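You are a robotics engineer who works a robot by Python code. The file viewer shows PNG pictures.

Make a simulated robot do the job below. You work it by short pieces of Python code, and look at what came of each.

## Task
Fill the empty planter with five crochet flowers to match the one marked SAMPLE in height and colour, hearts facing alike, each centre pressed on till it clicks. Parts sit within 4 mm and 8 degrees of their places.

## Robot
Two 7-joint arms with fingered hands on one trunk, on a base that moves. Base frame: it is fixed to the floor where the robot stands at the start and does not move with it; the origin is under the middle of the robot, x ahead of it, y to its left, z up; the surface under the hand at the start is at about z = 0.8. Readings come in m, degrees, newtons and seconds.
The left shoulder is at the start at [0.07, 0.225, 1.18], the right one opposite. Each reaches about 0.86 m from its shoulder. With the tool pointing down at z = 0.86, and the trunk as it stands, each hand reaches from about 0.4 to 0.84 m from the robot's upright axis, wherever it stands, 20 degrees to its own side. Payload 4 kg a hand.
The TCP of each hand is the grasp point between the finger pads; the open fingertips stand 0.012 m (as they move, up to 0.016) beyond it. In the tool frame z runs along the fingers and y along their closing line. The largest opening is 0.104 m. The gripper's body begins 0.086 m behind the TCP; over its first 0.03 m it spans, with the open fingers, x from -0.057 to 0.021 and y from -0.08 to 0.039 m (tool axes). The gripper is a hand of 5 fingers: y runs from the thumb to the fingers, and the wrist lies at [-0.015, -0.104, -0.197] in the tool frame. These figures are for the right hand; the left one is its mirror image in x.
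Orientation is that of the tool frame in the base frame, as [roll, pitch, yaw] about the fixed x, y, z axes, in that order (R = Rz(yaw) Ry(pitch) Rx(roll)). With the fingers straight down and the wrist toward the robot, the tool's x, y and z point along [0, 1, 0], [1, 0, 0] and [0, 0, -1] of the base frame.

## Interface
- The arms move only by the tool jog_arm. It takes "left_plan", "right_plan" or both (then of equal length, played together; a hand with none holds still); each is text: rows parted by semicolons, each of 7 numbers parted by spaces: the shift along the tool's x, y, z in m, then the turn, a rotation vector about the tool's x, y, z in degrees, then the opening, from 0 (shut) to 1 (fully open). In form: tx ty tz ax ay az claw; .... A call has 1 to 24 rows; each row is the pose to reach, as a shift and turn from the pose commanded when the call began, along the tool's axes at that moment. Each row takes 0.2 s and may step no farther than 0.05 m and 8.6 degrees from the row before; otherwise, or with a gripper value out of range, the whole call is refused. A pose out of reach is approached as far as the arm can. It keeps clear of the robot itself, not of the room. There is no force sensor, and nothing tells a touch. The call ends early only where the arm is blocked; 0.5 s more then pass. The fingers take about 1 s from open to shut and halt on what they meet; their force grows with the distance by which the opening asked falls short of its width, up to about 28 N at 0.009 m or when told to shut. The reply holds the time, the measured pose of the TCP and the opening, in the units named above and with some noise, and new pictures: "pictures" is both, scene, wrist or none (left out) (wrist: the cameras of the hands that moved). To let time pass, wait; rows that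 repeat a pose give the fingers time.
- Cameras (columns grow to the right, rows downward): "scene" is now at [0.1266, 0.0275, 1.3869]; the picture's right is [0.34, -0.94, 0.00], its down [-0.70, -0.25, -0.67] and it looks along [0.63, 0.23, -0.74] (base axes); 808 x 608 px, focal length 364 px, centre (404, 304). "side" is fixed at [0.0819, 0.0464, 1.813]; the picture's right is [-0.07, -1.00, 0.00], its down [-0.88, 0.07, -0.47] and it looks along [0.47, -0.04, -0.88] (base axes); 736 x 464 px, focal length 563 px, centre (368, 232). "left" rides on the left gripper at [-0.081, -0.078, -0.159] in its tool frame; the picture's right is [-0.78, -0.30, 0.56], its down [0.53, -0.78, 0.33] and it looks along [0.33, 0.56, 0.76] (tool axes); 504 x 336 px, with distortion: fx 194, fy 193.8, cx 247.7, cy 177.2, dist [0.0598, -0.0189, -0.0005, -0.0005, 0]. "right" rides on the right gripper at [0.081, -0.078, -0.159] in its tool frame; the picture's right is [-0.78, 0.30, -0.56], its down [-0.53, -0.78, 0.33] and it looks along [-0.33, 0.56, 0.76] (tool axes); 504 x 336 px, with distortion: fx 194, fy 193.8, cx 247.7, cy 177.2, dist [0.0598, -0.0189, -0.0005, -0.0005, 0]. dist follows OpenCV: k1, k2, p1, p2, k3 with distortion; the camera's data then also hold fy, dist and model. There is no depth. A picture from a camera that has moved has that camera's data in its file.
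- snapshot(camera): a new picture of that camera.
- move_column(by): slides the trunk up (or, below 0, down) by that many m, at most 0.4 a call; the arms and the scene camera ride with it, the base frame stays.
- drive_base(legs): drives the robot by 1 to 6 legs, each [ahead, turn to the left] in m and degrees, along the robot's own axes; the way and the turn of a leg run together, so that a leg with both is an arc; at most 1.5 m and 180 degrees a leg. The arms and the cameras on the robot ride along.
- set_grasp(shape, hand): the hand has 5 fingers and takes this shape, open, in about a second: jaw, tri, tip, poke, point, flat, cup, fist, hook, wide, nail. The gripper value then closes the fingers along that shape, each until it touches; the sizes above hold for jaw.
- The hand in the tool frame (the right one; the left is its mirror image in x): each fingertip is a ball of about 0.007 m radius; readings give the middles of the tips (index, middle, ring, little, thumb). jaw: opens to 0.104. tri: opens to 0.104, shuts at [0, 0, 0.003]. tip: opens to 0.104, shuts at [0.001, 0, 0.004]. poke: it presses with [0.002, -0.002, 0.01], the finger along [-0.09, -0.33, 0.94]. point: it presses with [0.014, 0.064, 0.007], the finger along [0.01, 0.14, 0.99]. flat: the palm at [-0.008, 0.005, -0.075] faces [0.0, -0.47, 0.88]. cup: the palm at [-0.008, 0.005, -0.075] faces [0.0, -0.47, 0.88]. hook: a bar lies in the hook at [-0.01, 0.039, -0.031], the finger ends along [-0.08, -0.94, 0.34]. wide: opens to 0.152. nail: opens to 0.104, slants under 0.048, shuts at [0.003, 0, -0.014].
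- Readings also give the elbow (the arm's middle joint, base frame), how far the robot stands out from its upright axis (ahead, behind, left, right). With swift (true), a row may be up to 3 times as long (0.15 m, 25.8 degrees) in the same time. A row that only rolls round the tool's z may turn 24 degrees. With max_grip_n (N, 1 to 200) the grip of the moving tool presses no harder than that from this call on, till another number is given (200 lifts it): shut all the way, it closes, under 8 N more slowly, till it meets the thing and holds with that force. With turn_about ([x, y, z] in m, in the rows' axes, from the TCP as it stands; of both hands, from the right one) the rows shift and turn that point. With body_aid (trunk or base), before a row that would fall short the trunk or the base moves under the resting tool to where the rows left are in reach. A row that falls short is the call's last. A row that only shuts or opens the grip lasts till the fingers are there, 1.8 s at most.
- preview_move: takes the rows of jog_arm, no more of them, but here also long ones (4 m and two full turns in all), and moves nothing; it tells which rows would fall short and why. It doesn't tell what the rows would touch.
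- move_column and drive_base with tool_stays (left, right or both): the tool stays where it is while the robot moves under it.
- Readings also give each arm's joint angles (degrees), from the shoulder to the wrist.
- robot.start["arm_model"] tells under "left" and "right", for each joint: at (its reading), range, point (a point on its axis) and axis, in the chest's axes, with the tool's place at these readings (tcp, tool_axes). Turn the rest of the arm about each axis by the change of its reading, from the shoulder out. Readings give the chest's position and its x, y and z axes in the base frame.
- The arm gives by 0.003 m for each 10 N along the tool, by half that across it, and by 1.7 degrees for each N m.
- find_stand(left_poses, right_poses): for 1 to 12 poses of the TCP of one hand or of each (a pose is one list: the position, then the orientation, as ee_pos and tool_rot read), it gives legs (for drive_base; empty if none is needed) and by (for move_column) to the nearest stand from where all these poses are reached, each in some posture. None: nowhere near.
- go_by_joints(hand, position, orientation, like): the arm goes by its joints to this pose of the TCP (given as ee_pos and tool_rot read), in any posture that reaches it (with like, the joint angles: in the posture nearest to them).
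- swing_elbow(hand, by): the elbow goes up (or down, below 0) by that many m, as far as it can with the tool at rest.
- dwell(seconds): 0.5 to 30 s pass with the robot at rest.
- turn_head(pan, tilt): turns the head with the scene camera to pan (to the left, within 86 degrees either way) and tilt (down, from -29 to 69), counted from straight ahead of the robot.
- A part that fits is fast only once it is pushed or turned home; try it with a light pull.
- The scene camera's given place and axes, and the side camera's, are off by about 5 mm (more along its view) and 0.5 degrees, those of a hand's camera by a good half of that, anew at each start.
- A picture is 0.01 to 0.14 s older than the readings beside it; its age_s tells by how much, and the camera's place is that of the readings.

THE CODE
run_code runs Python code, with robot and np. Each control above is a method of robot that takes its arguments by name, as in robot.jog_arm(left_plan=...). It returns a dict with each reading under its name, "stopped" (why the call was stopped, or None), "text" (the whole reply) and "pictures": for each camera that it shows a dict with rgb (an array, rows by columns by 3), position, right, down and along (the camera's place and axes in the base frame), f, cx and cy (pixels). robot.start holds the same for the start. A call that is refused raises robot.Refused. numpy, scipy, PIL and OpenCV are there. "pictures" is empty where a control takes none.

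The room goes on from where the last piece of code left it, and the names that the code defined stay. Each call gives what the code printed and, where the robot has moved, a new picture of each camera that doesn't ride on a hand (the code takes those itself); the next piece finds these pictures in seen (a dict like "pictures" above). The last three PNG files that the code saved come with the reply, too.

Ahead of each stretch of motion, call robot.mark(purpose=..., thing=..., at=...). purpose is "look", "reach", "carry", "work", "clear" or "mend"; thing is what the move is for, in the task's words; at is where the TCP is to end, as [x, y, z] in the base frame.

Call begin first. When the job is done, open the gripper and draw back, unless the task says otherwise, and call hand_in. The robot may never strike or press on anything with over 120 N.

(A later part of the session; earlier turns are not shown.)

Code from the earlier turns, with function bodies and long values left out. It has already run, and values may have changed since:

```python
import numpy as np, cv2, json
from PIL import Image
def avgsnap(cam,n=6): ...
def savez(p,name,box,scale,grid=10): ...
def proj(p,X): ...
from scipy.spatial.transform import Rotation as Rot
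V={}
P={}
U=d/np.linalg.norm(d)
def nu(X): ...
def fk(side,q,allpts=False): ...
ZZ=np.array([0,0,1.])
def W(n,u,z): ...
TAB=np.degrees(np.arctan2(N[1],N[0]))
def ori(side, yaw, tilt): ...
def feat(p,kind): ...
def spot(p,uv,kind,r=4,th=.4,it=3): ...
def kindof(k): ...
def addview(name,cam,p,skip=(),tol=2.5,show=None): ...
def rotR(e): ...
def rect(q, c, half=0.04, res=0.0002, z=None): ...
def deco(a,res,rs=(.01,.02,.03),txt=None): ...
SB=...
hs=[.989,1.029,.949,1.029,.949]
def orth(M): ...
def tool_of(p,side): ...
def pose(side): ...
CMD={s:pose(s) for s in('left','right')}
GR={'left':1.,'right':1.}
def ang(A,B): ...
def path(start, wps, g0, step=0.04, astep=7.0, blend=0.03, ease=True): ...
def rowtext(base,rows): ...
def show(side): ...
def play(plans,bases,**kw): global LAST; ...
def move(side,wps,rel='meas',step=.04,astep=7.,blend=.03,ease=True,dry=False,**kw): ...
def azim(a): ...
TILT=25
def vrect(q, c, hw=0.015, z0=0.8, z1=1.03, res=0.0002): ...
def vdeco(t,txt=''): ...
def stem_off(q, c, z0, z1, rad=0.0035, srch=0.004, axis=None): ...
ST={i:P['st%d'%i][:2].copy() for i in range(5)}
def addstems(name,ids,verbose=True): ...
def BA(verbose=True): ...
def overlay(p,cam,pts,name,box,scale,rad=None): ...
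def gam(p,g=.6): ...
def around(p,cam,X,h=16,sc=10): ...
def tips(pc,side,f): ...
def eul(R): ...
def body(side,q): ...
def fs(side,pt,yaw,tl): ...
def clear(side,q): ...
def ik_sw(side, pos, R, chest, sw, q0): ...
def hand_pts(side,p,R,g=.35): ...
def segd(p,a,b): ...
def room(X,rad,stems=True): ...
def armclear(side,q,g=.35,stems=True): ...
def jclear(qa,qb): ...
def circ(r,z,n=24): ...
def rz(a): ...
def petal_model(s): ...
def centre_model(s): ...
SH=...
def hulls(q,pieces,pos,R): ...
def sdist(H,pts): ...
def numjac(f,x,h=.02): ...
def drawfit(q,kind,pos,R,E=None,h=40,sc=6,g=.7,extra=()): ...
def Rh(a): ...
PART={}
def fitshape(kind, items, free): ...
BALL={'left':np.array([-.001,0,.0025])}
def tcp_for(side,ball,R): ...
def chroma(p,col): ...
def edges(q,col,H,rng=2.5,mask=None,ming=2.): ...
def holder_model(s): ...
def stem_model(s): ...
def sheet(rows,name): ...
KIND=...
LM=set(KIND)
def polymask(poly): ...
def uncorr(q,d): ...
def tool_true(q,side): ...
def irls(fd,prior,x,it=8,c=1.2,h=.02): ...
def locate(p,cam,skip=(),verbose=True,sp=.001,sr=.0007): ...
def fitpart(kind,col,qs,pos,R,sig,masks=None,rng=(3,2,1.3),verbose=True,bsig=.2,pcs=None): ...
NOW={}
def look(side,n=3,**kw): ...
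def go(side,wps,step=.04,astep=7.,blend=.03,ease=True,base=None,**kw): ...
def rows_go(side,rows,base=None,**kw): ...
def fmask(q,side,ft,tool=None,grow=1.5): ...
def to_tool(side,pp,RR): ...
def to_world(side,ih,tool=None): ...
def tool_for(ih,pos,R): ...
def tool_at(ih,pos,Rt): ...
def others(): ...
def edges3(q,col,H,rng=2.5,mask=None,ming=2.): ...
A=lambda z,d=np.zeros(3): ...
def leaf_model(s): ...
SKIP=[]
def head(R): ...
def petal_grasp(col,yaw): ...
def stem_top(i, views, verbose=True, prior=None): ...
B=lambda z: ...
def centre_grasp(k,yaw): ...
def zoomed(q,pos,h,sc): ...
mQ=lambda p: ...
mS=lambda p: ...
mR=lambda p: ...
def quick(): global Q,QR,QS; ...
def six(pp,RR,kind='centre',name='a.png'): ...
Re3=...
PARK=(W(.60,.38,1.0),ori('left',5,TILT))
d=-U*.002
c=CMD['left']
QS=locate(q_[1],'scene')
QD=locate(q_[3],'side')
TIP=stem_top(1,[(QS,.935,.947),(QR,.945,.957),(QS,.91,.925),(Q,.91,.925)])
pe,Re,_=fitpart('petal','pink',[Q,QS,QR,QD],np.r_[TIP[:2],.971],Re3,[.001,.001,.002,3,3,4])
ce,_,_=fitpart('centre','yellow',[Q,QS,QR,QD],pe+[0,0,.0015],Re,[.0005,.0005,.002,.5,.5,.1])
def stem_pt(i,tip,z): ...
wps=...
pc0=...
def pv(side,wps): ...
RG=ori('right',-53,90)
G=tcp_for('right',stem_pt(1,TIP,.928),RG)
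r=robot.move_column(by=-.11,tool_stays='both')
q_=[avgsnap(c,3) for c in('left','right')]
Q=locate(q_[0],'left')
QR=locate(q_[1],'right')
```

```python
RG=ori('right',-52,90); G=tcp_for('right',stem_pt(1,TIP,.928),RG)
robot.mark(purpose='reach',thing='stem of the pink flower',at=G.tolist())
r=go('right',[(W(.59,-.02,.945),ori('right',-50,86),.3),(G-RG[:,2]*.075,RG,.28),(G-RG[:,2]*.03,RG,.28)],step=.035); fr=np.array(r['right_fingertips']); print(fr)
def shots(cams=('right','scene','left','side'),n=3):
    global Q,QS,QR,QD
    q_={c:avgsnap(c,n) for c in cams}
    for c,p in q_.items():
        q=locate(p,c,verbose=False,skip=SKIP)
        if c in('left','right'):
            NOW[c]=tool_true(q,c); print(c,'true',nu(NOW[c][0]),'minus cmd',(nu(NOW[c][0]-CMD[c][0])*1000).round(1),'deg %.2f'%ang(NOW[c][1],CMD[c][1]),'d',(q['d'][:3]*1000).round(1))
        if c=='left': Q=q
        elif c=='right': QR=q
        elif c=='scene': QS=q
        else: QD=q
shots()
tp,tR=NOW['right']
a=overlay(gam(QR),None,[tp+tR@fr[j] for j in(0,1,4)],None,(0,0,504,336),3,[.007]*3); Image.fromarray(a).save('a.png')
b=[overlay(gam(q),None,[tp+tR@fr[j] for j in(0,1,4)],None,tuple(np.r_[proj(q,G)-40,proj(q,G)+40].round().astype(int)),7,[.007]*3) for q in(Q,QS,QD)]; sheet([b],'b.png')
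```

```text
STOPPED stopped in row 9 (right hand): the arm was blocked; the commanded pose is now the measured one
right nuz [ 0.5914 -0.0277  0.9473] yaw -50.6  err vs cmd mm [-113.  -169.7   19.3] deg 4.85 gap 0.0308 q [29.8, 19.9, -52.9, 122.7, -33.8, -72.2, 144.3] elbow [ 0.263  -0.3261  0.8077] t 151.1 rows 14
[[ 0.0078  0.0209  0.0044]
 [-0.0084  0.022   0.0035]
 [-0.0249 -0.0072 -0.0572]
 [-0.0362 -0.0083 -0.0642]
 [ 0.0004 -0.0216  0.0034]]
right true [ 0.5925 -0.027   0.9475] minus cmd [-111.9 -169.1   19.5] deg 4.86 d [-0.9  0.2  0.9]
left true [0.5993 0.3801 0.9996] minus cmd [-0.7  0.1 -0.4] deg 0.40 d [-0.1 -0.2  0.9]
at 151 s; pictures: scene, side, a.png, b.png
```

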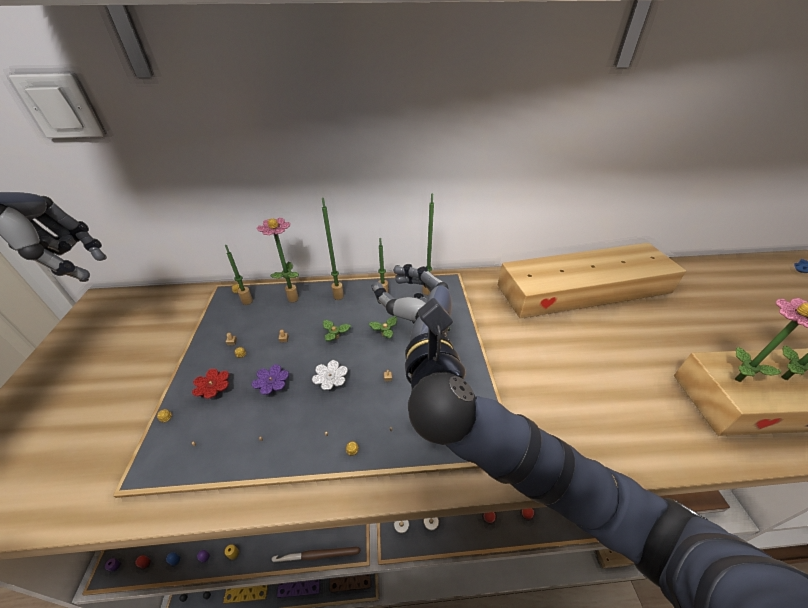

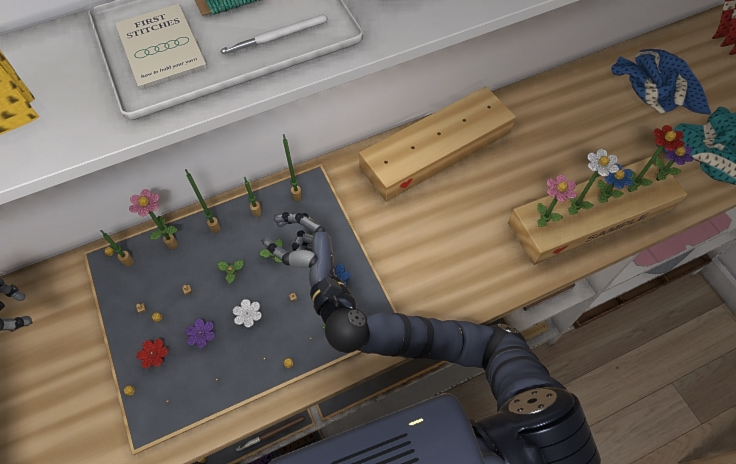

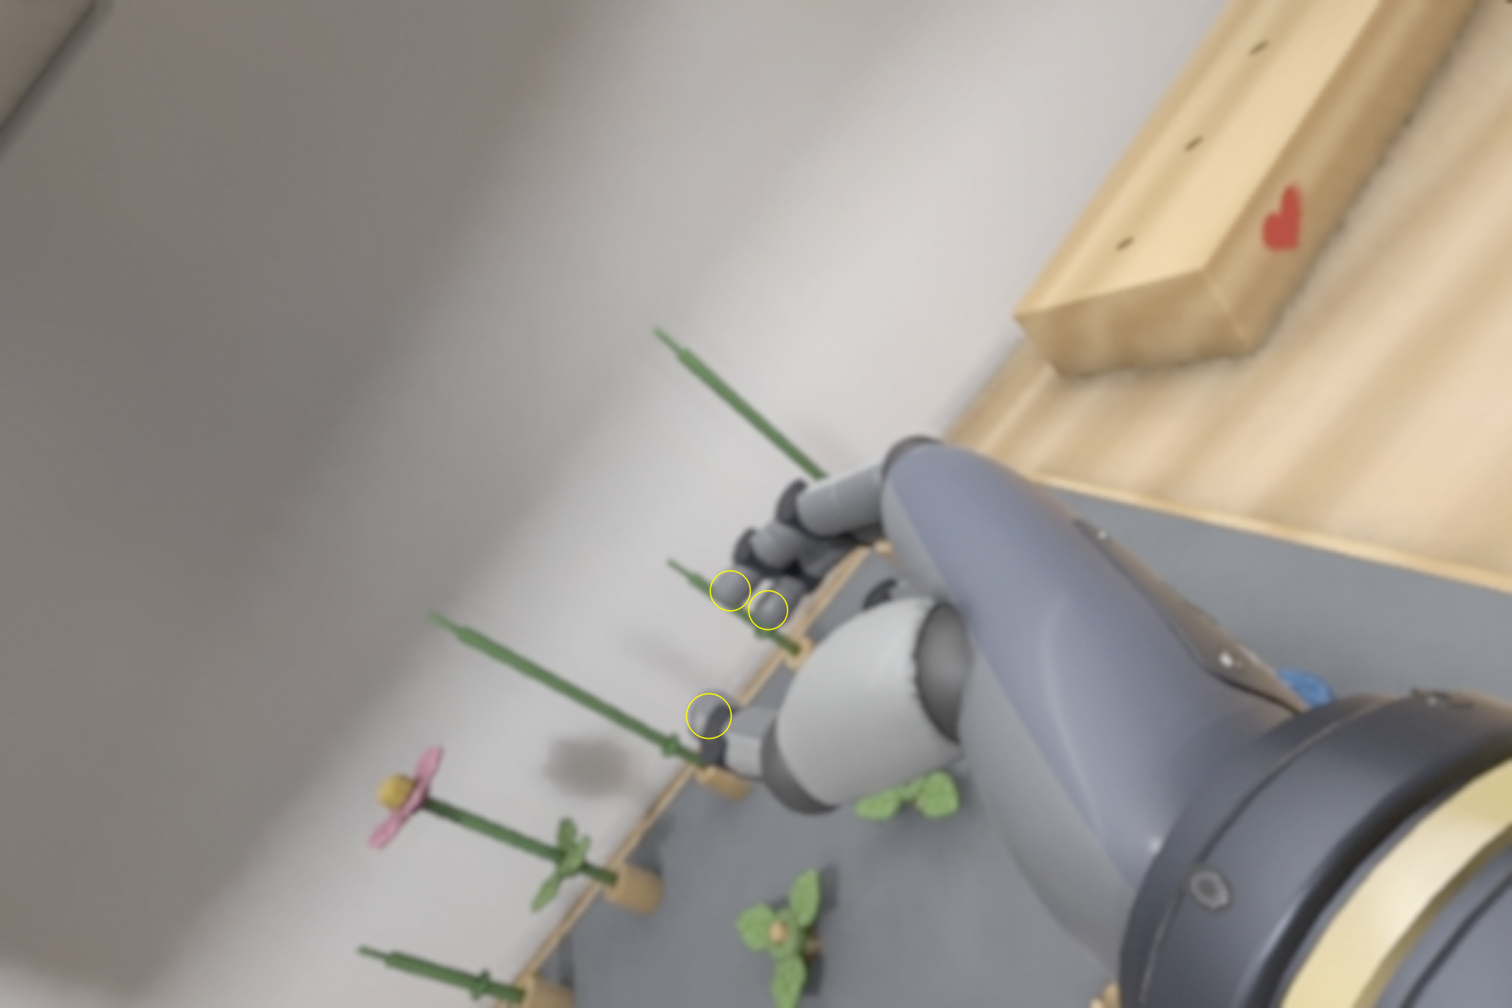

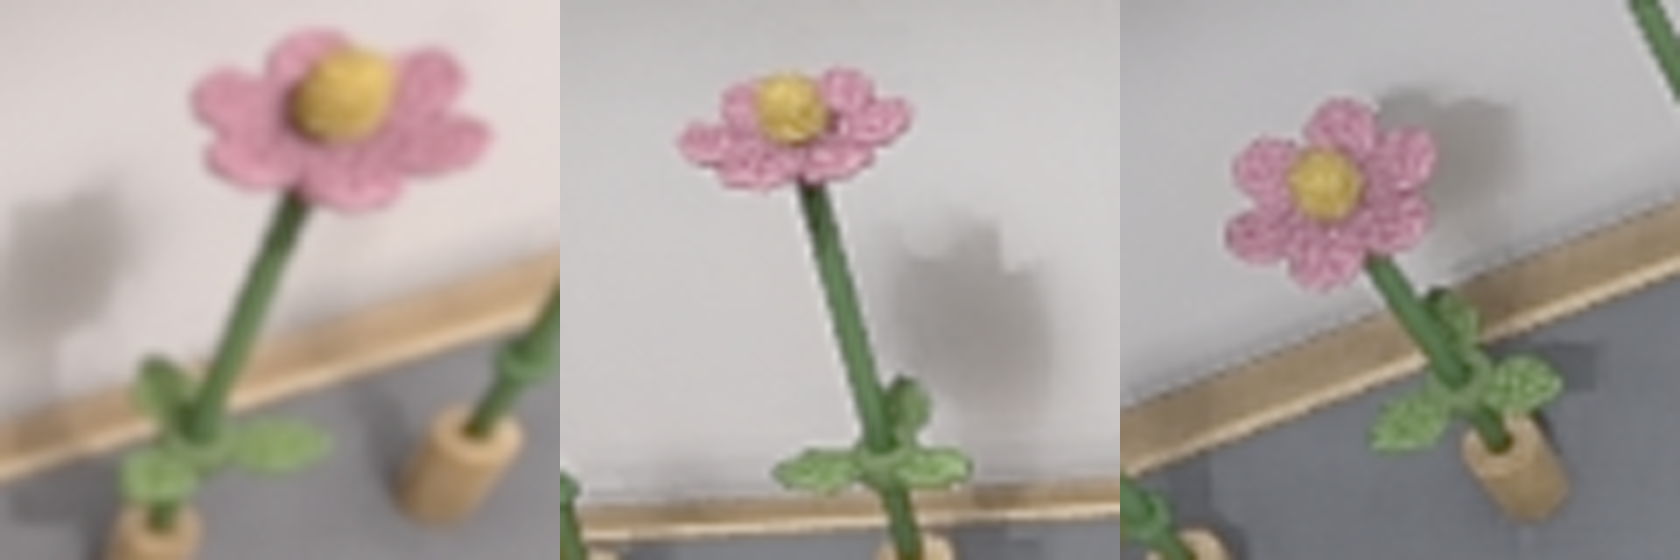

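```python
robot.mark(purpose='mend',thing='right elbow off the bench edge, on the way to the pink flower',at=W(.565,.165,1.055).tolist())
r=robot.move_column(by=.11,tool_stays='left'); print(r['stopped'],r['chest position'],nu(np.array(r['right_ee_pos'])),nu(np.array(r['right_elbow'])),nu(np.array(r['left_ee_pos'])))
robot.mark(purpose='reach',thing='stem of the pink flower',at=G.tolist())
r=robot.drive_base(legs=[[0,20]],tool_stays='left'); print(r['stopped'],r['robot x, y, heading'],r['chest position'],r['right_joint angles'],nu(np.array(r['right_ee_pos'])),nu(np.array(r['right_elbow'])),nu(np.array(r['left_ee_pos'])),nu(np.array(r['left_elbow'])))
r=robot.turn_head(pan=-28,tilt=42)
CH=(np.array(r['chest position']),r['robot x, y, heading'][2]); Rc=Rot.from_euler('z',CH[1],degrees=True).as_matrix()
CMD['right']=pose('right'); GR['right']=.3; shots()
def swivel(side,q):
    a,B_,pts,_=fk(side,q,True); sx=1 if side=='right' else -1; ax=pts[5]-pts[1]; ax/=np.linalg.norm(ax); d=-ZZ+ax*ax[2]; d/=np.linalg.norm(d); o=np.cross(ax,ZZ)*sx; o/=np.linalg.norm(o); e=pts[3]-pts[1]; return np.degrees(np.arctan2(e@o,e@d))
print('swivel',swivel('right',r['right_joint angles']))
def armcheck(side,poses,sws=(0,25,50,75),q=None,stems=False):
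    q=np.array(LAST[side+'_joint angles'] if q is None else q)
    for p_,R_ in poses:
        out=[]
        for sw in sws:
            qq,e=ik_sw(side,p_,R_,CH,sw,q); b=body(side,qq); S=[b['elbow']+(b['wrist']-b['elbow'])*t for t in np.linspace(0,1,9)]
            d={'bench':min(np.hypot(max(.32-x[0],0),max(x[2]-(.80 if x[0]<.37 else .83),0)) for x in S)-.05,'sample':min(segd(x,np.array([s[0],s[1],.8]),np.array([s[0],s[1],h]))-.03 for x in S for s,h in zip(map(nu,SB),hs))-.05}
            out.append('sw%d q2 %.0f q7 %.0f bench %.3f sample %.3f'%(sw,qq[1],qq[6],d['bench'],d['sample'])+(' FAIL' if e>1 else ''))
        print(nu(p_),' | '.join(out))
LAST=r
armcheck('right',[(G-RG[:,2]*.075,RG),(G,RG),(W(.66,.0,.98),RG),(W(.66,-.2,.99),RG),(W(.70,-.3,.99),RG),(W(.70,-.3,.947),RG)])
print(pv('right',[(G-RG[:,2]*.075,RG,.3),(G,RG,.3),(G+[0,0,.045],RG,.3),(W(.66,.0,.98),RG,.3),(W(.70,-.3,.99),RG,.3),(W(.70,-.3,.945),RG,.3)]))
```

```text
None [0.03, 0.0058, 1.1847] [ 0.5951 -0.0281  1.0551] [ 0.2669 -0.33    0.9168] [0.6001 0.3769 0.9994]
None [0.036, 0.0044, 40.8] [0.0299, 0.0057, 1.1851] [29.5, 19.8, -52.5, 122.6, -33.6, -71.7, 144.1] [0.5682 0.1653 1.0562] [ 0.3591 -0.2281  0.9141] [0.6015 0.3767 0.9989] [0.2084 0.4649 1.049 ]
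right true [0.5697 0.1649 1.056 ] minus cmd [ 1.6 -0.4  2.1] deg 0.05 d [-1.3 -2.1  0.4]
left true [0.6025 0.3766 0.9986] minus cmd [ 2.5 -3.4 -1.4] deg 0.76 d [-0.4 -0.2  0.8]
swivel 37.83752354080801
[0.6689 0.1143 0.928 ] sw0 q2 -4 q7 162 bench 0.021 sample 0.348 | sw25 q2 11 q7 169 bench 0.017 sample 0.264 | sw50 q2 21 q7 180 bench 0.033 sample 0.212 | sw75 q2 25 q7 193 bench 0.033 sample 0.207
[0.728  0.1605 0.928 ] sw0 q2 -9 q7 168 bench 0.022 sample 0.369 | sw25 q2 4 q7 174 bench 0.027 sample 0.305 | sw50 q2 13 q7 183 bench 0.033 sample 0.266 | sw75 q2 16 q7 195 bench 0.033 sample 0.262
[ 0.66 -0.    0.98] sw0 q2 0 q7 137 bench 0.053 sample 0.330 | sw25 q2 20 q7 155 bench 0.046 sample 0.223 | sw50 q2 36 q7 170 bench 0.063 sample 0.131 | sw75 q2 46 q7 186 bench 0.085 sample 0.091
[ 0.66 -0.2   0.99] sw0 q2 -3 q7 69 bench 0.065 sample 0.193 | sw25 q2 16 q7 119 bench 0.077 sample 0.186 | sw50 q2 37 q7 161 bench 0.084 sample 0.150 | sw75 q2 122 q7 186 bench 0.095 sample 0.102
[ 0.7  -0.3   0.99] sw0 q2 4 q7 47 bench 0.044 sample 0.097 | sw25 q2 19 q7 80 bench 0.067 sample 0.096 | sw50 q2 37 q7 144 bench 0.085 sample 0.079 | sw75 q2 56 q7 192 bench 0.095 sample 0.057
[ 0.7   -0.3    0.947] sw0 q2 2 q7 36 bench 0.024 sample 0.097 | sw25 q2 17 q7 68 bench 0.038 sample 0.097 | sw50 q2 35 q7 161 bench 0.050 sample 0.082 | sw75 q2 53 q7 202 bench 0.052 sample 0.060
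every row is in reach
at 159 s; pictures: scene, side
```

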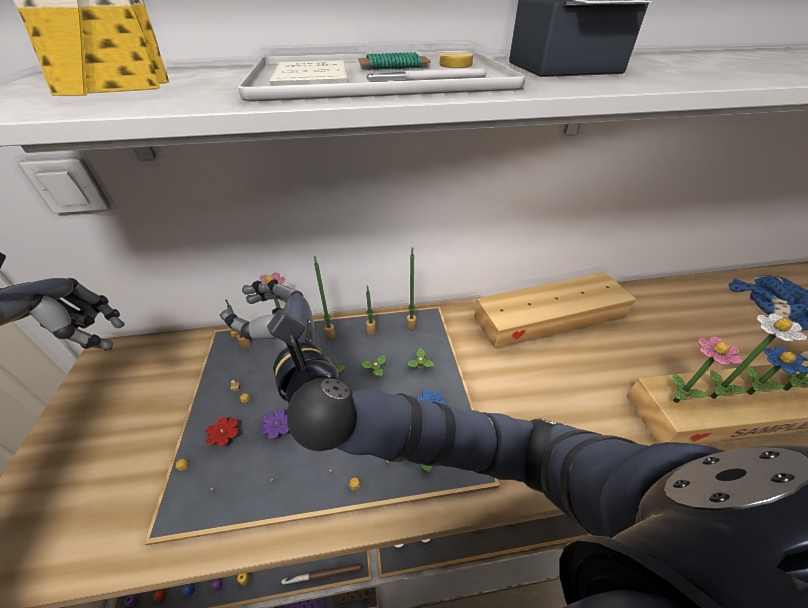

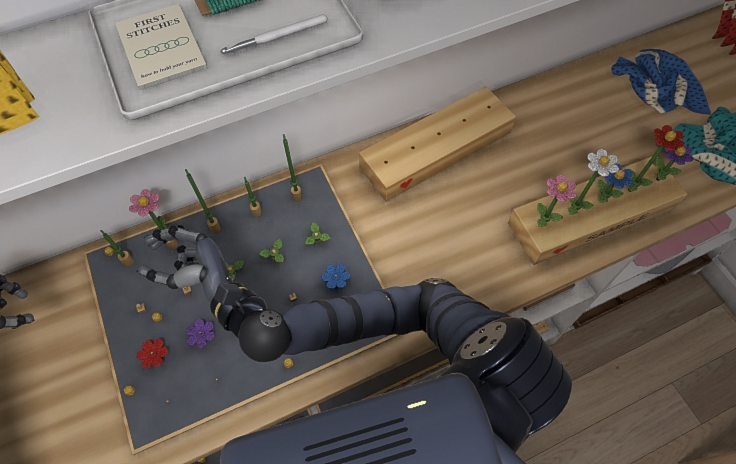

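```python
print(r['right_finger_gap'])
robot.mark(purpose='reach',thing='stem of the pink flower',at=G.tolist())
r=go('right',[(G-RG[:,2]*.085+[0,0,.01],RG,.28),(G-RG[:,2]*.03,RG,.28)],step=.03); fr=np.array(r['right_fingertips']); print(fr[[0,1,4]],swivel('right',r['right_joint angles']))
shots()
tp,tR=NOW['right']
a=overlay(gam(QR),None,[tp+tR@fr[j] for j in(0,1,4)],None,(0,0,504,336),3,[.007]*3); Image.fromarray(a).save('a.png')
b=[overlay(gam(q),None,[tp+tR@fr[j] for j in(0,1,4)],None,tuple(np.r_[proj(q,G)-40,proj(q,G)+40].round().astype(int)),7,[.007]*3) for q in(Q,QS,QD)]; sheet([b],'b.png')
```

```text
0.0325
right nuz [0.7026 0.1441 0.9274] yaw -52.0  err vs cmd mm [-1.7  2.1 -0.6] deg 0.17 gap 0.0304 q [26.3, 7.1, -43.9, 81.8, -63.5, -60.8, 172.8] elbow [ 0.3322 -0.1659  0.8942] t 160.7 rows 9
[[ 0.0088  0.0223  0.0044]
 [-0.0085  0.0217  0.0039]
 [-0.0003 -0.0238  0.0021]] 27.22098748308402
right true [0.704  0.1424 0.9276] minus cmd [-0.3  0.4 -0.4] deg 0.15 d [ 0.3 -1.7  1.1]
left true [0.6022 0.3769 0.9987] minus cmd [ 2.2 -3.1 -1.3] deg 0.76 d [-0.5 -0.3  0.7]
at 161 s; pictures: scene, side, a.png, b.png
```

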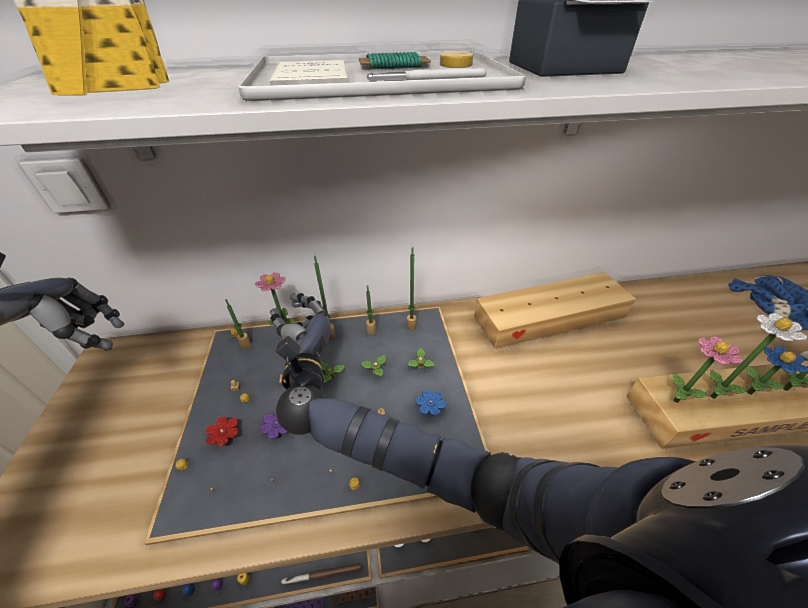

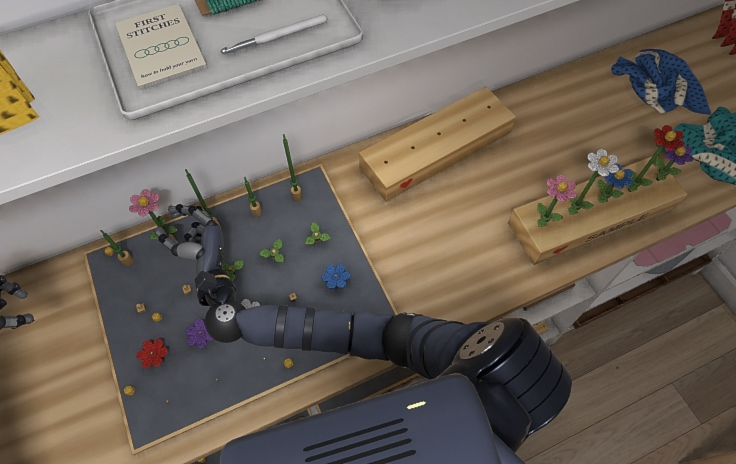

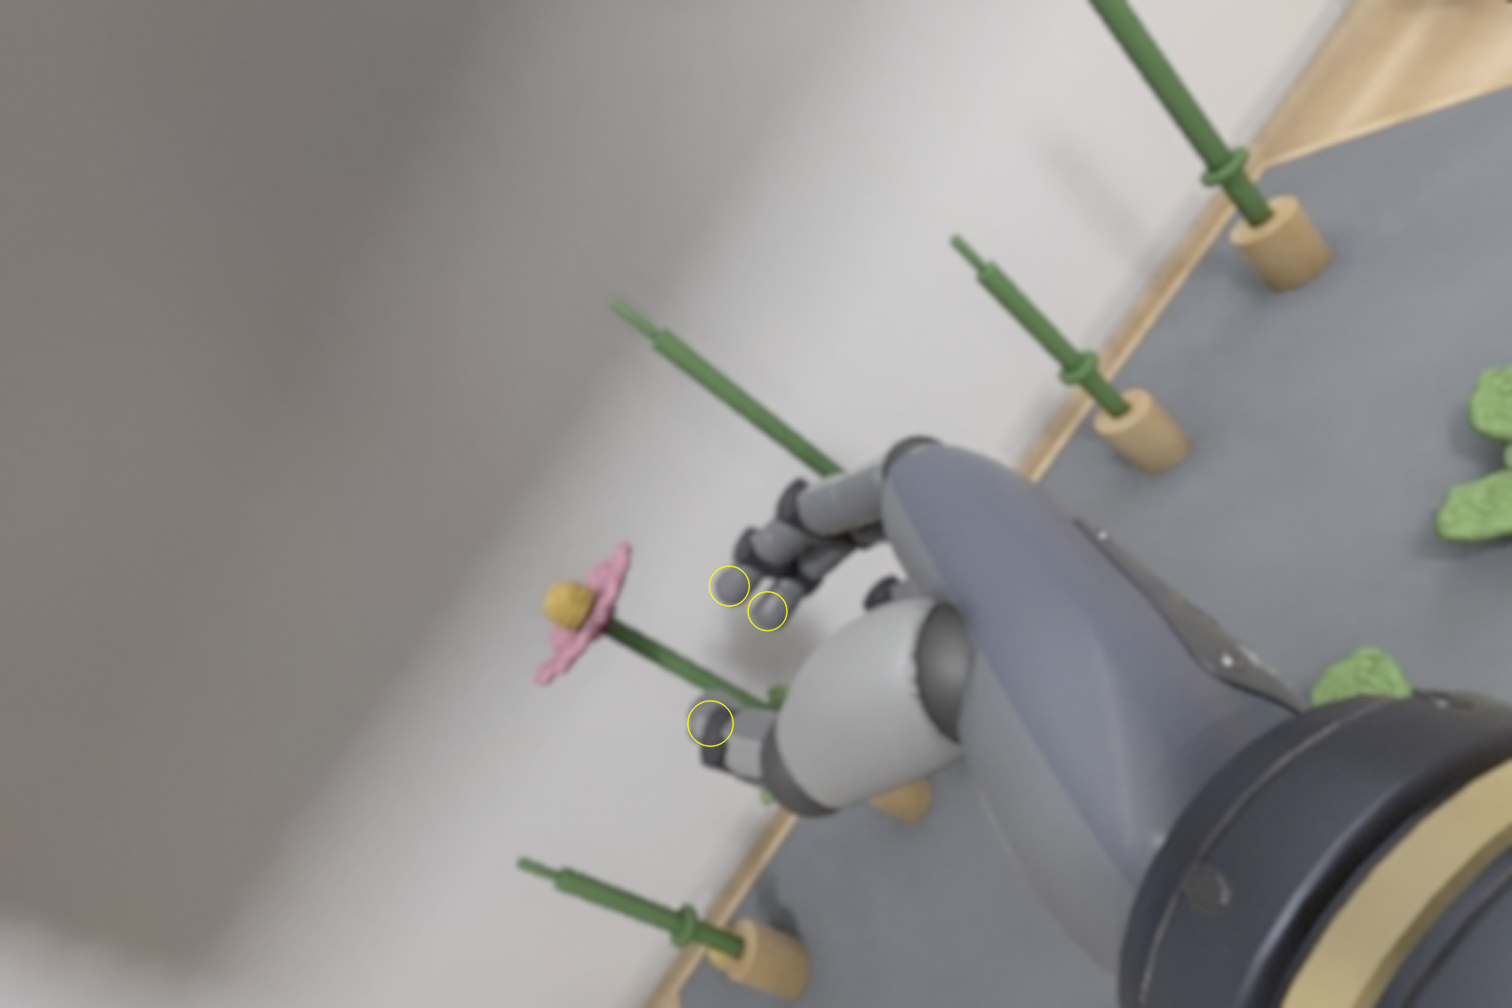

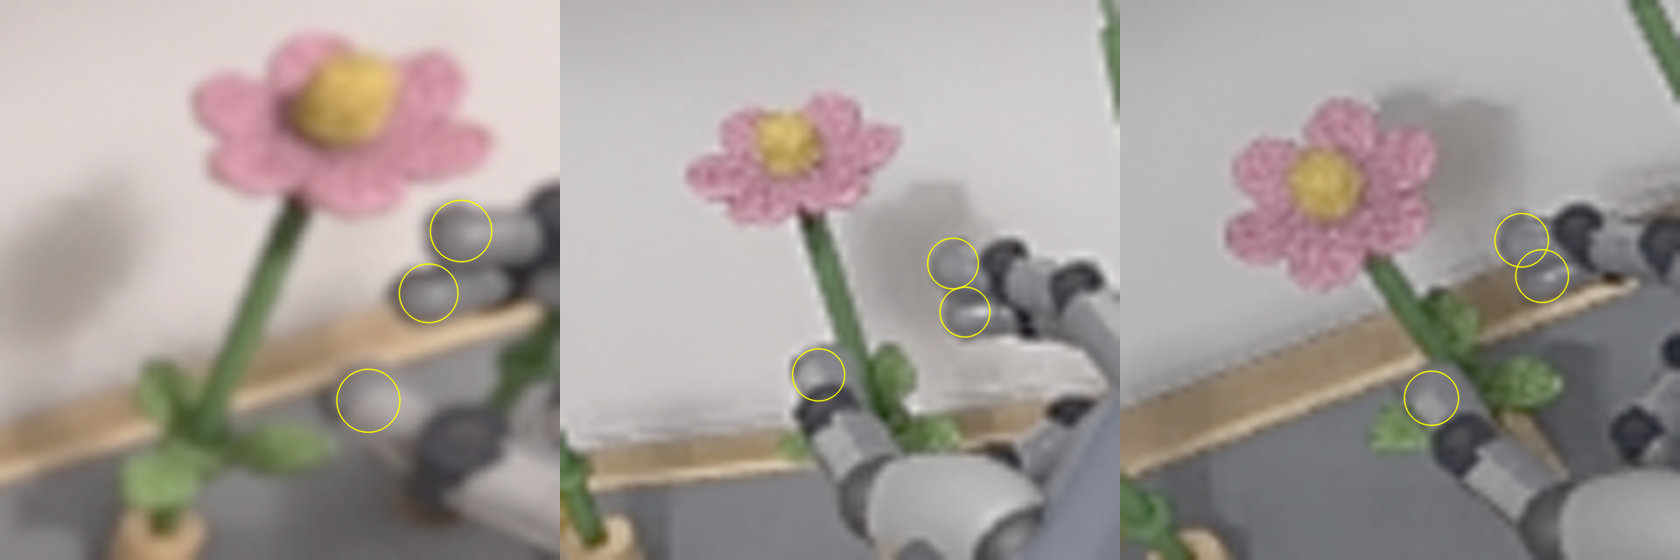

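```python
robot.mark(purpose='reach',thing='stem of the pink flower',at=G.tolist())
r=rows_go('right',[(G-RG[:,2]*.016,RG,.26),(G-RG[:,2]*.005,RG,.22),(G,RG,.2)]); 
shots(('right',))
r=rows_go('right',[(G,RG,.17),(G,RG,0.)],max_grip_n=6); fr=np.array(r['right_fingertips']); print(fr[[0,1,4]],swivel('right',r['right_joint angles']))
shots()
tp,tR=NOW['right']
T2=stem_top(1,[(QS,.942,.950),(QR,.945,.957),(Q,.90,.91),(Q,.94,.95)]); print('stem in tool',tR.T@(stem_pt(1,T2,.928)-tp))
b=[overlay(gam(q),None,[tp+tR@fr[j] for j in(0,1,4)],None,tuple(np.r_[proj(q,G)-h,proj(q,G)+h].round().astype(int)),sc,[.007]*3) for q,h,sc in((QR,56,5),(Q,40,7),(QS,40,7))]; sheet([b],'b.png')
```

```text
right nuz [0.7257 0.161  0.9274] yaw -52.0  err vs cmd mm [-2.2  0.5 -0.6] deg 0.12 gap 0.0196 q [28.1, 1.4, -38.2, 74.1, -68.0, -55.2, 173.1] elbow [ 0.3288 -0.1298  0.9004] t 161.8 rows 3
right true [0.728  0.1602 0.9287] minus cmd [ 0.  -0.3  0.7] deg 0.07 d [-1.3 -1.7  1.7]
right nuz [0.7256 0.1608 0.9277] yaw -52.0  err vs cmd mm [-2.4  0.3 -0.3] deg 0.12 gap 0.0038 q [28.1, 1.4, -38.3, 74.2, -67.9, -55.2, 173.0] elbow [ 0.3288 -0.1298  0.9004] t 163.8 rows 2
[[ 0.008   0.0079  0.0039]
 [-0.0088  0.0076  0.004 ]
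 [ 0.     -0.0097  0.0027]] 20.984926665649223
right true [0.7279 0.1601 0.9289] minus cmd [-0.1 -0.4  0.9] deg 0.05 d [-1.3 -1.6  1.7]
left true [0.6024 0.3766 0.9987] minus cmd [ 2.4 -3.4 -1.3] deg 0.75 d [-0.3 -0.3  0.7]
stem 1 tip [0.7337 0.1639 0.9795] lean mm [3.93 0.59] sd [0.43 0.21] [(np.float64(0.45), np.float64(7.3)), (np.float64(0.36), np.float64(7.0)), (np.float64(-1.92), np.float64(6.7)), (np.float64(-2.6), np.float64(6.8))]
stem in tool [-0.0009 -0.      0.0058]
at 164 s; pictures: scene, side, b.png
```

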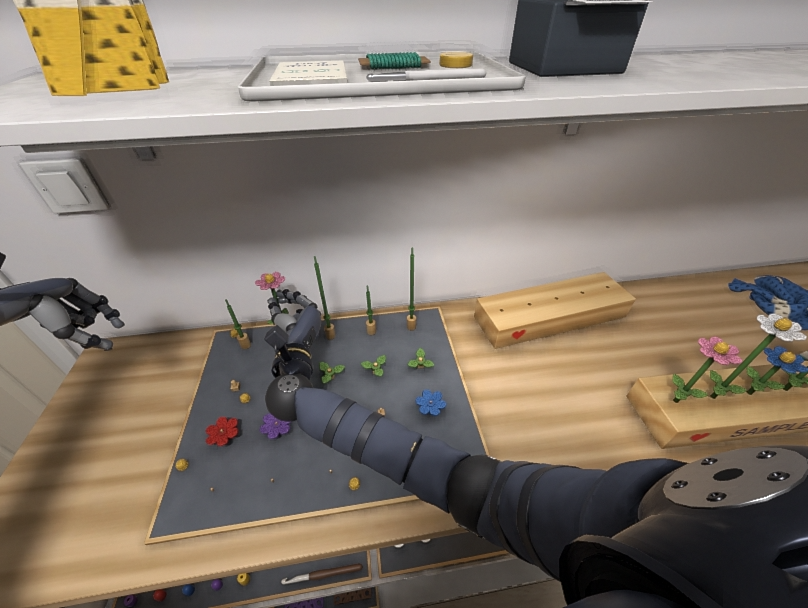

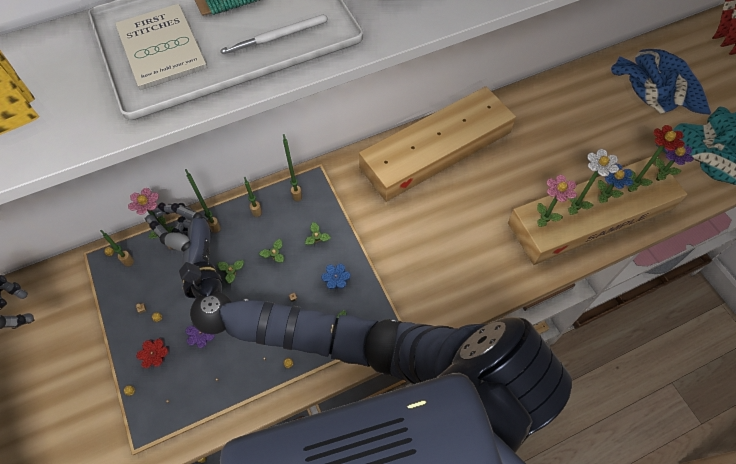

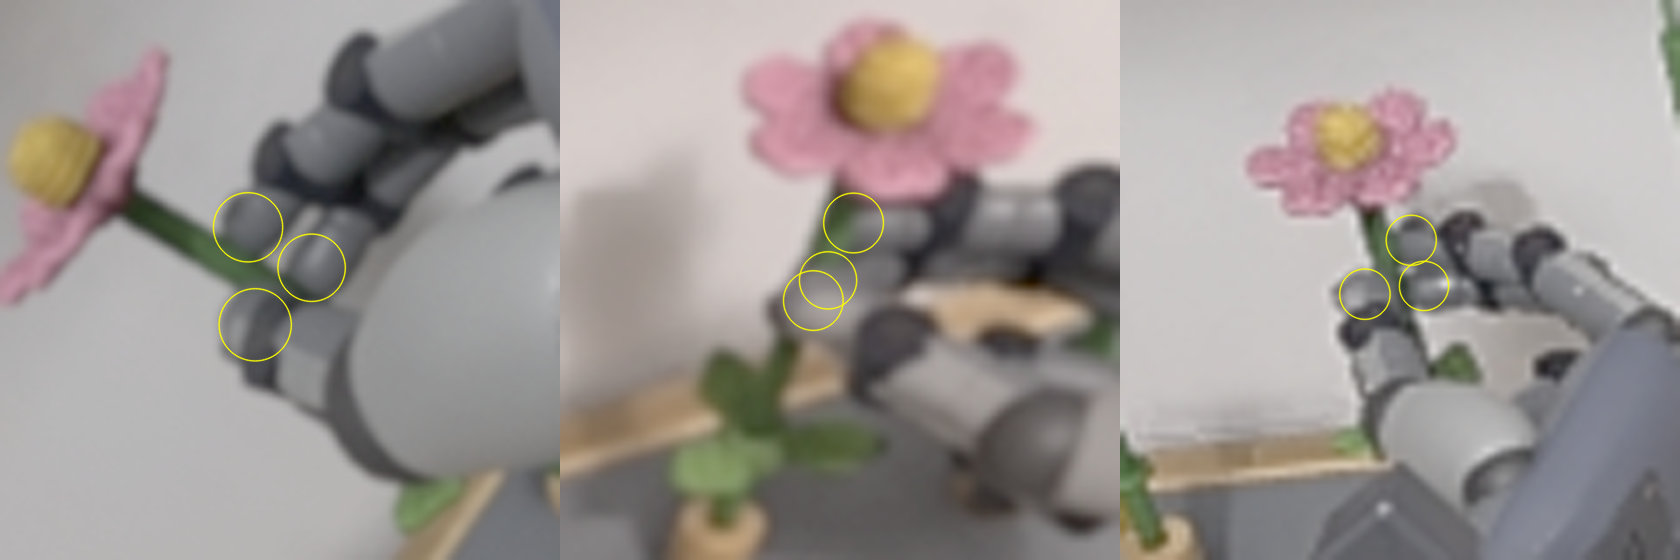

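```python
BALL['right']=np.array([0,-.0007,.001]); G=tcp_for('right',stem_pt(1,TIP,.928),RG); c=NOW['right']
robot.mark(purpose='mend',thing='deeper grip on the stem of the pink flower',at=G.tolist())
r=rows_go('right',[(c[0],RG,.15),(G,RG,.15),(G,RG,.15)])
shots(('right','left','scene')); tp,tR=NOW['right']
T2=stem_top(1,[(QS,.942,.950),(QR,.945,.957),(Q,.90,.91),(Q,.94,.95)]); print('stem in tool',tR.T@(stem_pt(1,T2,.928)-tp), r['right_fingertips'])
```

```text
right nuz [0.7274 0.1636 0.9257] yaw -52.0  err vs cmd mm [-2.4  1.3 -2.3] deg 0.45 gap 0.0149 q [27.9, 0.3, -36.9, 73.3, -69.1, -54.2, 172.4] elbow [ 0.3253 -0.1286  0.8957] t 165.2 rows 3
right true [0.7295 0.1629 0.9268] minus cmd [-0.2  0.6 -1.2] deg 0.51 d [-1.2 -1.4  1.6]
left true [0.6023 0.3769 0.9986] minus cmd [ 2.3 -3.1 -1.4] deg 0.75 d [-0.4 -0.3  0.7]
stem 1 tip [0.7297 0.1631 0.9795] lean mm [-0.05 -0.19] sd [1.43 0.41] [(np.float64(0.04), np.float64(7.0)), (np.float64(0.18), np.float64(7.1)), None, None]
stem in tool [ 0.0012 -0.0001  0.0003] [[0.0081, 0.0142, 0.0041], [-0.009, 0.0142, 0.0038], [-0.0248, -0.0077, -0.0559], [-0.0373, -0.0077, -0.0618], [0.0007, -0.0164, 0.0037]]
at 165 s; pictures: scene, side
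```

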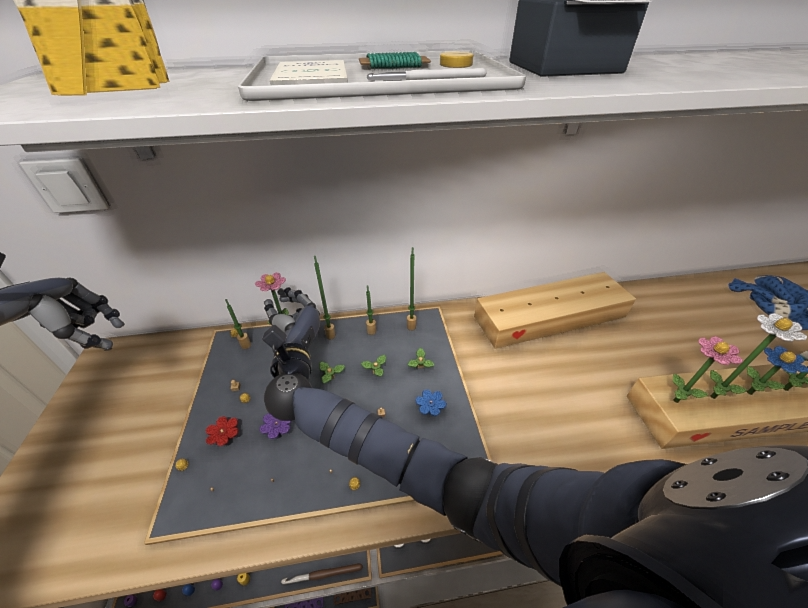

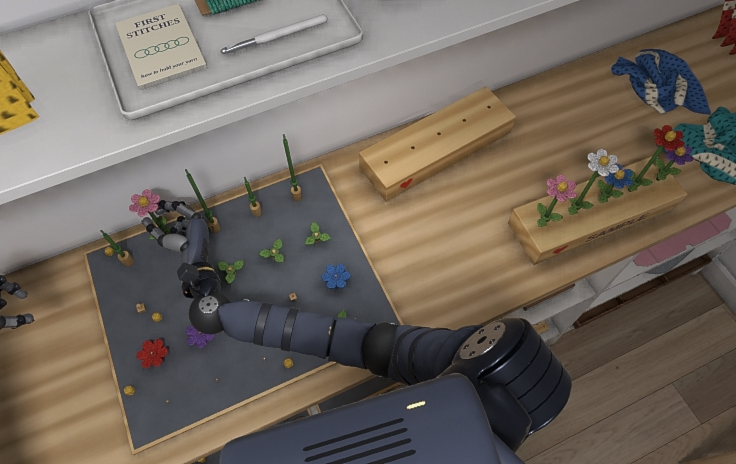

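```python
G2=G-RG[:,2]*.0003
robot.mark(purpose='reach',thing='stem of the pink flower',at=G2.tolist())
r=rows_go('right',[(G2,RG,.13),(G2,RG,0.)],max_grip_n=6); fr=np.array(r['right_fingertips']); print(fr[[0,1,4]])
def headfit(col,pe,Re,qs,sig=(.003,.003,.002,3,3,5)):
    return fitpart('petal',col,qs,pe,Re,list(sig),rng=(4,2,1.3))[:2]
shots(('right','left','scene')); tp,tR=NOW['right']
pe1,Re1=headfit('pink',pe,Re,[QR,Q,QS]); print('stem in tool',tR.T@(stem_pt(1,pe1,.928)-tp))
r=robot.dwell(seconds=2); print(np.array(r['right_fingertips'])[[0,1,4]])
shots(('right','left','scene')); tp,tR=NOW['right']
pe1,Re1=headfit('pink',pe1,Re1,[QR,Q,QS]); print('stem in tool',tR.T@(stem_pt(1,pe1,.928)-tp))
b=[overlay(gam(q),None,[tp+tR@fr[j] for j in(0,1,4)],None,tuple(np.r_[proj(q,G)-h,proj(q,G)+h].round().astype(int)),sc,[.007]*3) for q,h,sc in((QR,56,5),(Q,40,7),(QS,40,7))]; sheet([b],'b.png')
```

```text
right nuz [0.7296 0.1615 0.9268] yaw -51.9  err vs cmd mm [ 0.1 -0.6 -1.2] deg 0.07 gap 0.0042 q [27.3, -0.3, -35.6, 73.5, -70.0, -53.2, 172.4] elbow [ 0.3208 -0.1253  0.8982] t 166.7 rows 2
[[ 0.0086  0.0085  0.0038]
 [-0.0092  0.0095  0.004 ]
 [-0.0003 -0.0084  0.0032]]
right true [0.7299 0.1615 0.9285] minus cmd [ 0.3 -0.6  0.5] deg 0.05 d [-1.6 -0.8 -0.3]
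left true [0.6023 0.3768 0.9987] minus cmd [ 2.3 -3.2 -1.3] deg 0.74 d [-0.4 -0.4  0.7]
petal nuz [0.73   0.1574 0.9704] head 37.1 axis [-0.012 -0.038  0.999] n [104, 97, 69] rms 0.35 sd [0.15 0.09 0.07 0.2  0.22 0.34] bias [ 0.4  -0.04 -0.02]
stem in tool [-0.0005  0.0019 -0.0014]
[[ 0.0077  0.009   0.0041]
 [-0.0088  0.0081  0.0036]
 [-0.0003 -0.0084  0.0032]]
right true [0.7301 0.1616 0.9284] minus cmd [ 0.6 -0.5  0.4] deg 0.03 d [-1.5 -0.8 -0.3]
left true [0.6025 0.3769 0.9988] minus cmd [ 2.5 -3.1 -1.2] deg 0.76 d [-0.4 -0.4  0.6]
petal nuz [0.7296 0.1572 0.9704] head 37.9 axis [-0.017 -0.037  0.999] n [102, 92, 69] rms 0.32 sd [0.15 0.09 0.07 0.19 0.22 0.35] bias [ 0.41 -0.05 -0.07]
stem in tool [-0.0004  0.0018 -0.002 ]
at 169 s; pictures: scene, side, b.png
```

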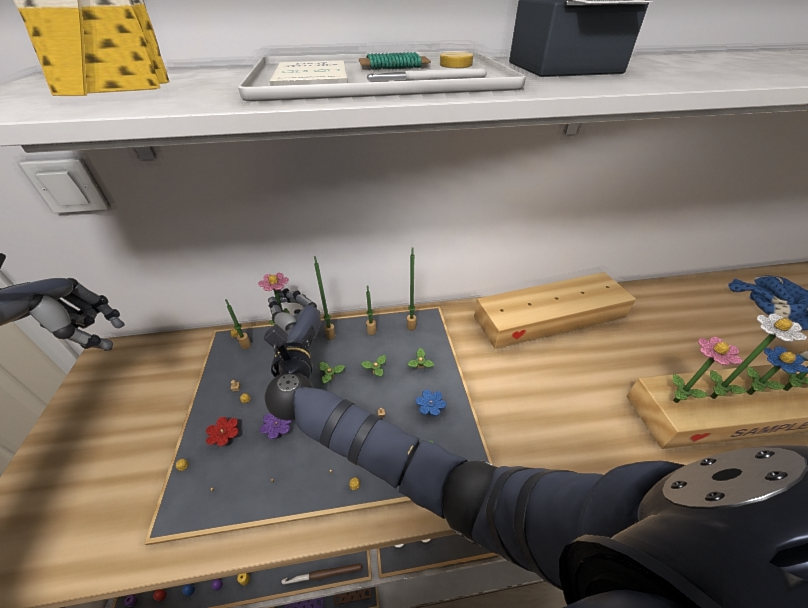

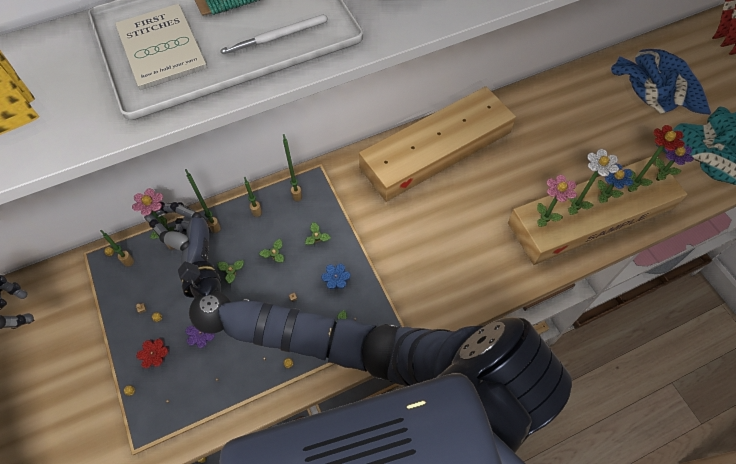

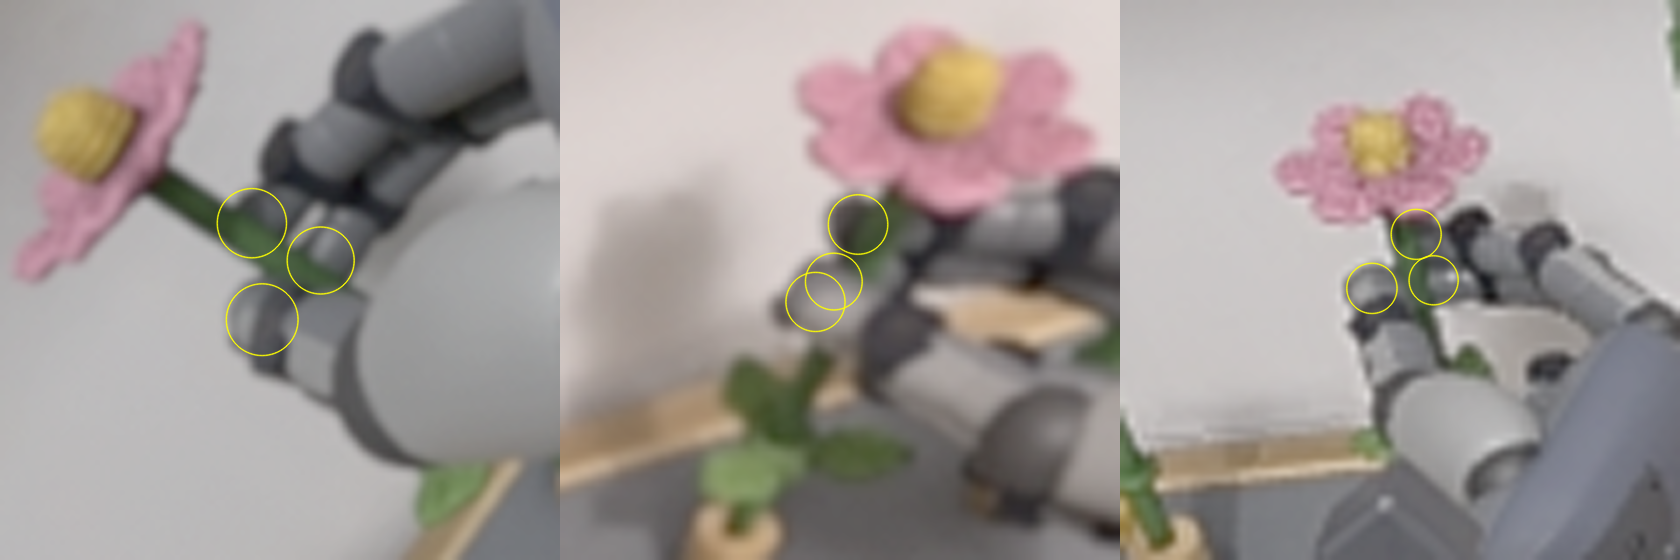

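```python
import inspect
print(SH); print(LM); print(KIND); print(SKIP); print({k:np.round(nu(v),4) for k,v in P.items()})
```

```text
{'leaf': array([ 9.291 ,  4.6357,  7.3265, 30.0786,  7.396 ,  9.165 ,  7.3481,  4.4109, -3.0656,  0.2115,  2.    ]), 'petal': array([27.7272,  8.3565,  8.8687,  2.    ,  0.2218,  1.4605]), 'centre': array([ 8.1, 12.6,  7.5,  2.2]), 'holder': array([10.0687, 29.337 ]), 'stem0': array([116.  ,   3.65,   1.9 ,  17.5 ,   7.  ,  60.  ,   3.  ]), 'stem1': array([156.  ,   3.65,   1.9 ,  17.5 ,   7.  ,  60.  ,   3.  ]), 'stem2': array([196.  ,   3.65,   1.9 ,  17.5 ,   7.  ,  60.  ,   3.  ]), 'stem3': array([116.  ,   3.65,   1.9 ,  17.5 ,   7.  ,  60.  ,   3.  ]), 'stem4': array([196.  ,   3.65,   1.9 ,  17.5 ,   7.  ,  60.  ,   3.  ])}
{'ho2', 'purple', 'ho3', 'lp3', 'c4', 'c3', 'stem0', 'white', 'ho0', 'stem4', 'lp2', 'blue', 'stem3', 'lp4', 'ho1', 'red', 'stem2', 'c2', 'ho4'}
{'ho0': ('holder', 'wood'), 'ho1': ('holder', 'wood'), 'ho2': ('holder', 'wood'), 'ho3': ('holder', 'wood'), 'ho4': ('holder', 'wood'), 'stem0': ('stem0', 'green'), 'stem1': ('stem1', 'green'), 'stem2': ('stem2', 'green'), 'stem3': ('stem3', 'green'), 'stem4': ('stem4', 'green'), 'lp1': ('leaf', 'green'), 'lp2': ('leaf', 'green'), 'lp3': ('leaf', 'green'), 'lp4': ('leaf', 'green'), 'red': ('petal', 'red'), 'purple': ('petal', 'purple'), 'white': ('petal', 'white'), 'pink': ('petal', 'pink'), 'blue': ('petal', 'blue'), 'c1': ('centre', 'yellow'), 'c2': ('centre', 'yellow'), 'c3': ('centre', 'yellow'), 'c4': ('centre', 'yellow')}
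[]
{'blue': array([ 0.5197, -0.1074,  0.8284]), 'c1': array([0.6824, 0.0848, 0.8147]), 'c2': array([0.589 , 0.2306, 0.8146]), 'c3': array([0.4752, 0.3097, 0.8146]), 'c4': array([0.4038, 0.0364, 0.8146]), 'h0': array([ 0.7002, -0.2995,  0.8593]), 'h1': array([ 0.7096, -0.367 ,  0.8592]), 'h2': array([ 0.719 , -0.4344,  0.8593]), 'h3': array([ 0.7282, -0.5016,  0.8593]), 'h4': array([ 0.7381, -0.5691,  0.8592]), 'll': array([ 0.431 , -0.0743,  0.8153]), 'lp0': array([0.6189, 0.2533, 0.8284]), 'lp1': array([0.6192, 0.1632, 0.8289]), 'lp2': array([0.6193, 0.0731, 0.8289]), 'lp3': array([ 0.6195, -0.0171,  0.8288]), 'lp4': array([ 0.6194, -0.1071,  0.8289]), 'm1': array([ 0.783 , -0.1806,  0.8059]), 'm2': array([ 0.3767, -0.1812,  0.8054]), 'm3': array([0.3742, 0.3259, 0.81  ]), 'pink': array([ 0.5192, -0.0166,  0.8275]), 'purple': array([0.5193, 0.163 , 0.8282]), 'red': array([0.5193, 0.2532, 0.8274]), 'sp0': array([0.4285, 0.2526, 0.8142]), 'sp1': array([0.429 , 0.1631, 0.8142]), 'sp2': array([0.4293, 0.073 , 0.8142]), 'sp3': array([ 0.4293, -0.0171,  0.8141]), 'sp4': array([ 0.4297, -0.1075,  0.8142]), 'st1': array([0.7289, 0.1636, 0.9797]), 'st2': array([0.7295, 0.0739, 1.0192]), 'st3': array([ 0.7301, -0.016 ,  0.939 ]), 'st4': array([ 0.7293, -0.106 ,  1.0197]), 'white': array([0.5203, 0.0726, 0.825 ]), 'c0': array([0.7665, 0.2825, 0.8146]), 'st0': array([0.7286, 0.2533, 0.9397])}
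at 169 s; pictures: none, as the robot has not moved
```

```python
shots()
for q,nm in((QR,'a.png'),(Q,'b.png'),(QS,'c.png')):
    Image.fromarray(cv2.resize(gam(q,.7)['rgb'],None,fx=2 if nm!='c.png' else 1.5,fy=2 if nm!='c.png' else 1.5,interpolation=cv2.INTER_CUBIC)).save(nm)
pe,Re=headfit('pink',pe,Re,[Q,QS,QR])
print(to_tool('right',pe,Re)[0], NOW['right'][1].T@Re[:,2])
```

```text
right true [0.7301 0.1616 0.9284] minus cmd [ 0.6 -0.5  0.4] deg 0.03 d [-1.5 -0.8 -0.3]
left true [0.6025 0.3769 0.9989] minus cmd [ 2.5 -3.1 -1.1] deg 0.75 d [-0.4 -0.4  0.5]
petal nuz [0.7296 0.1572 0.9704] head 38.0 axis [-0.017 -0.037  0.999] n [93, 67, 104] rms 0.32 sd [0.15 0.09 0.07 0.19 0.21 0.35] bias [-0.04 -0.05  0.37]
[ 0.042   0.0032 -0.0031] [ 0.9991  0.0185 -0.0369]
at 169 s; pictures: a.png, b.png, c.png
```

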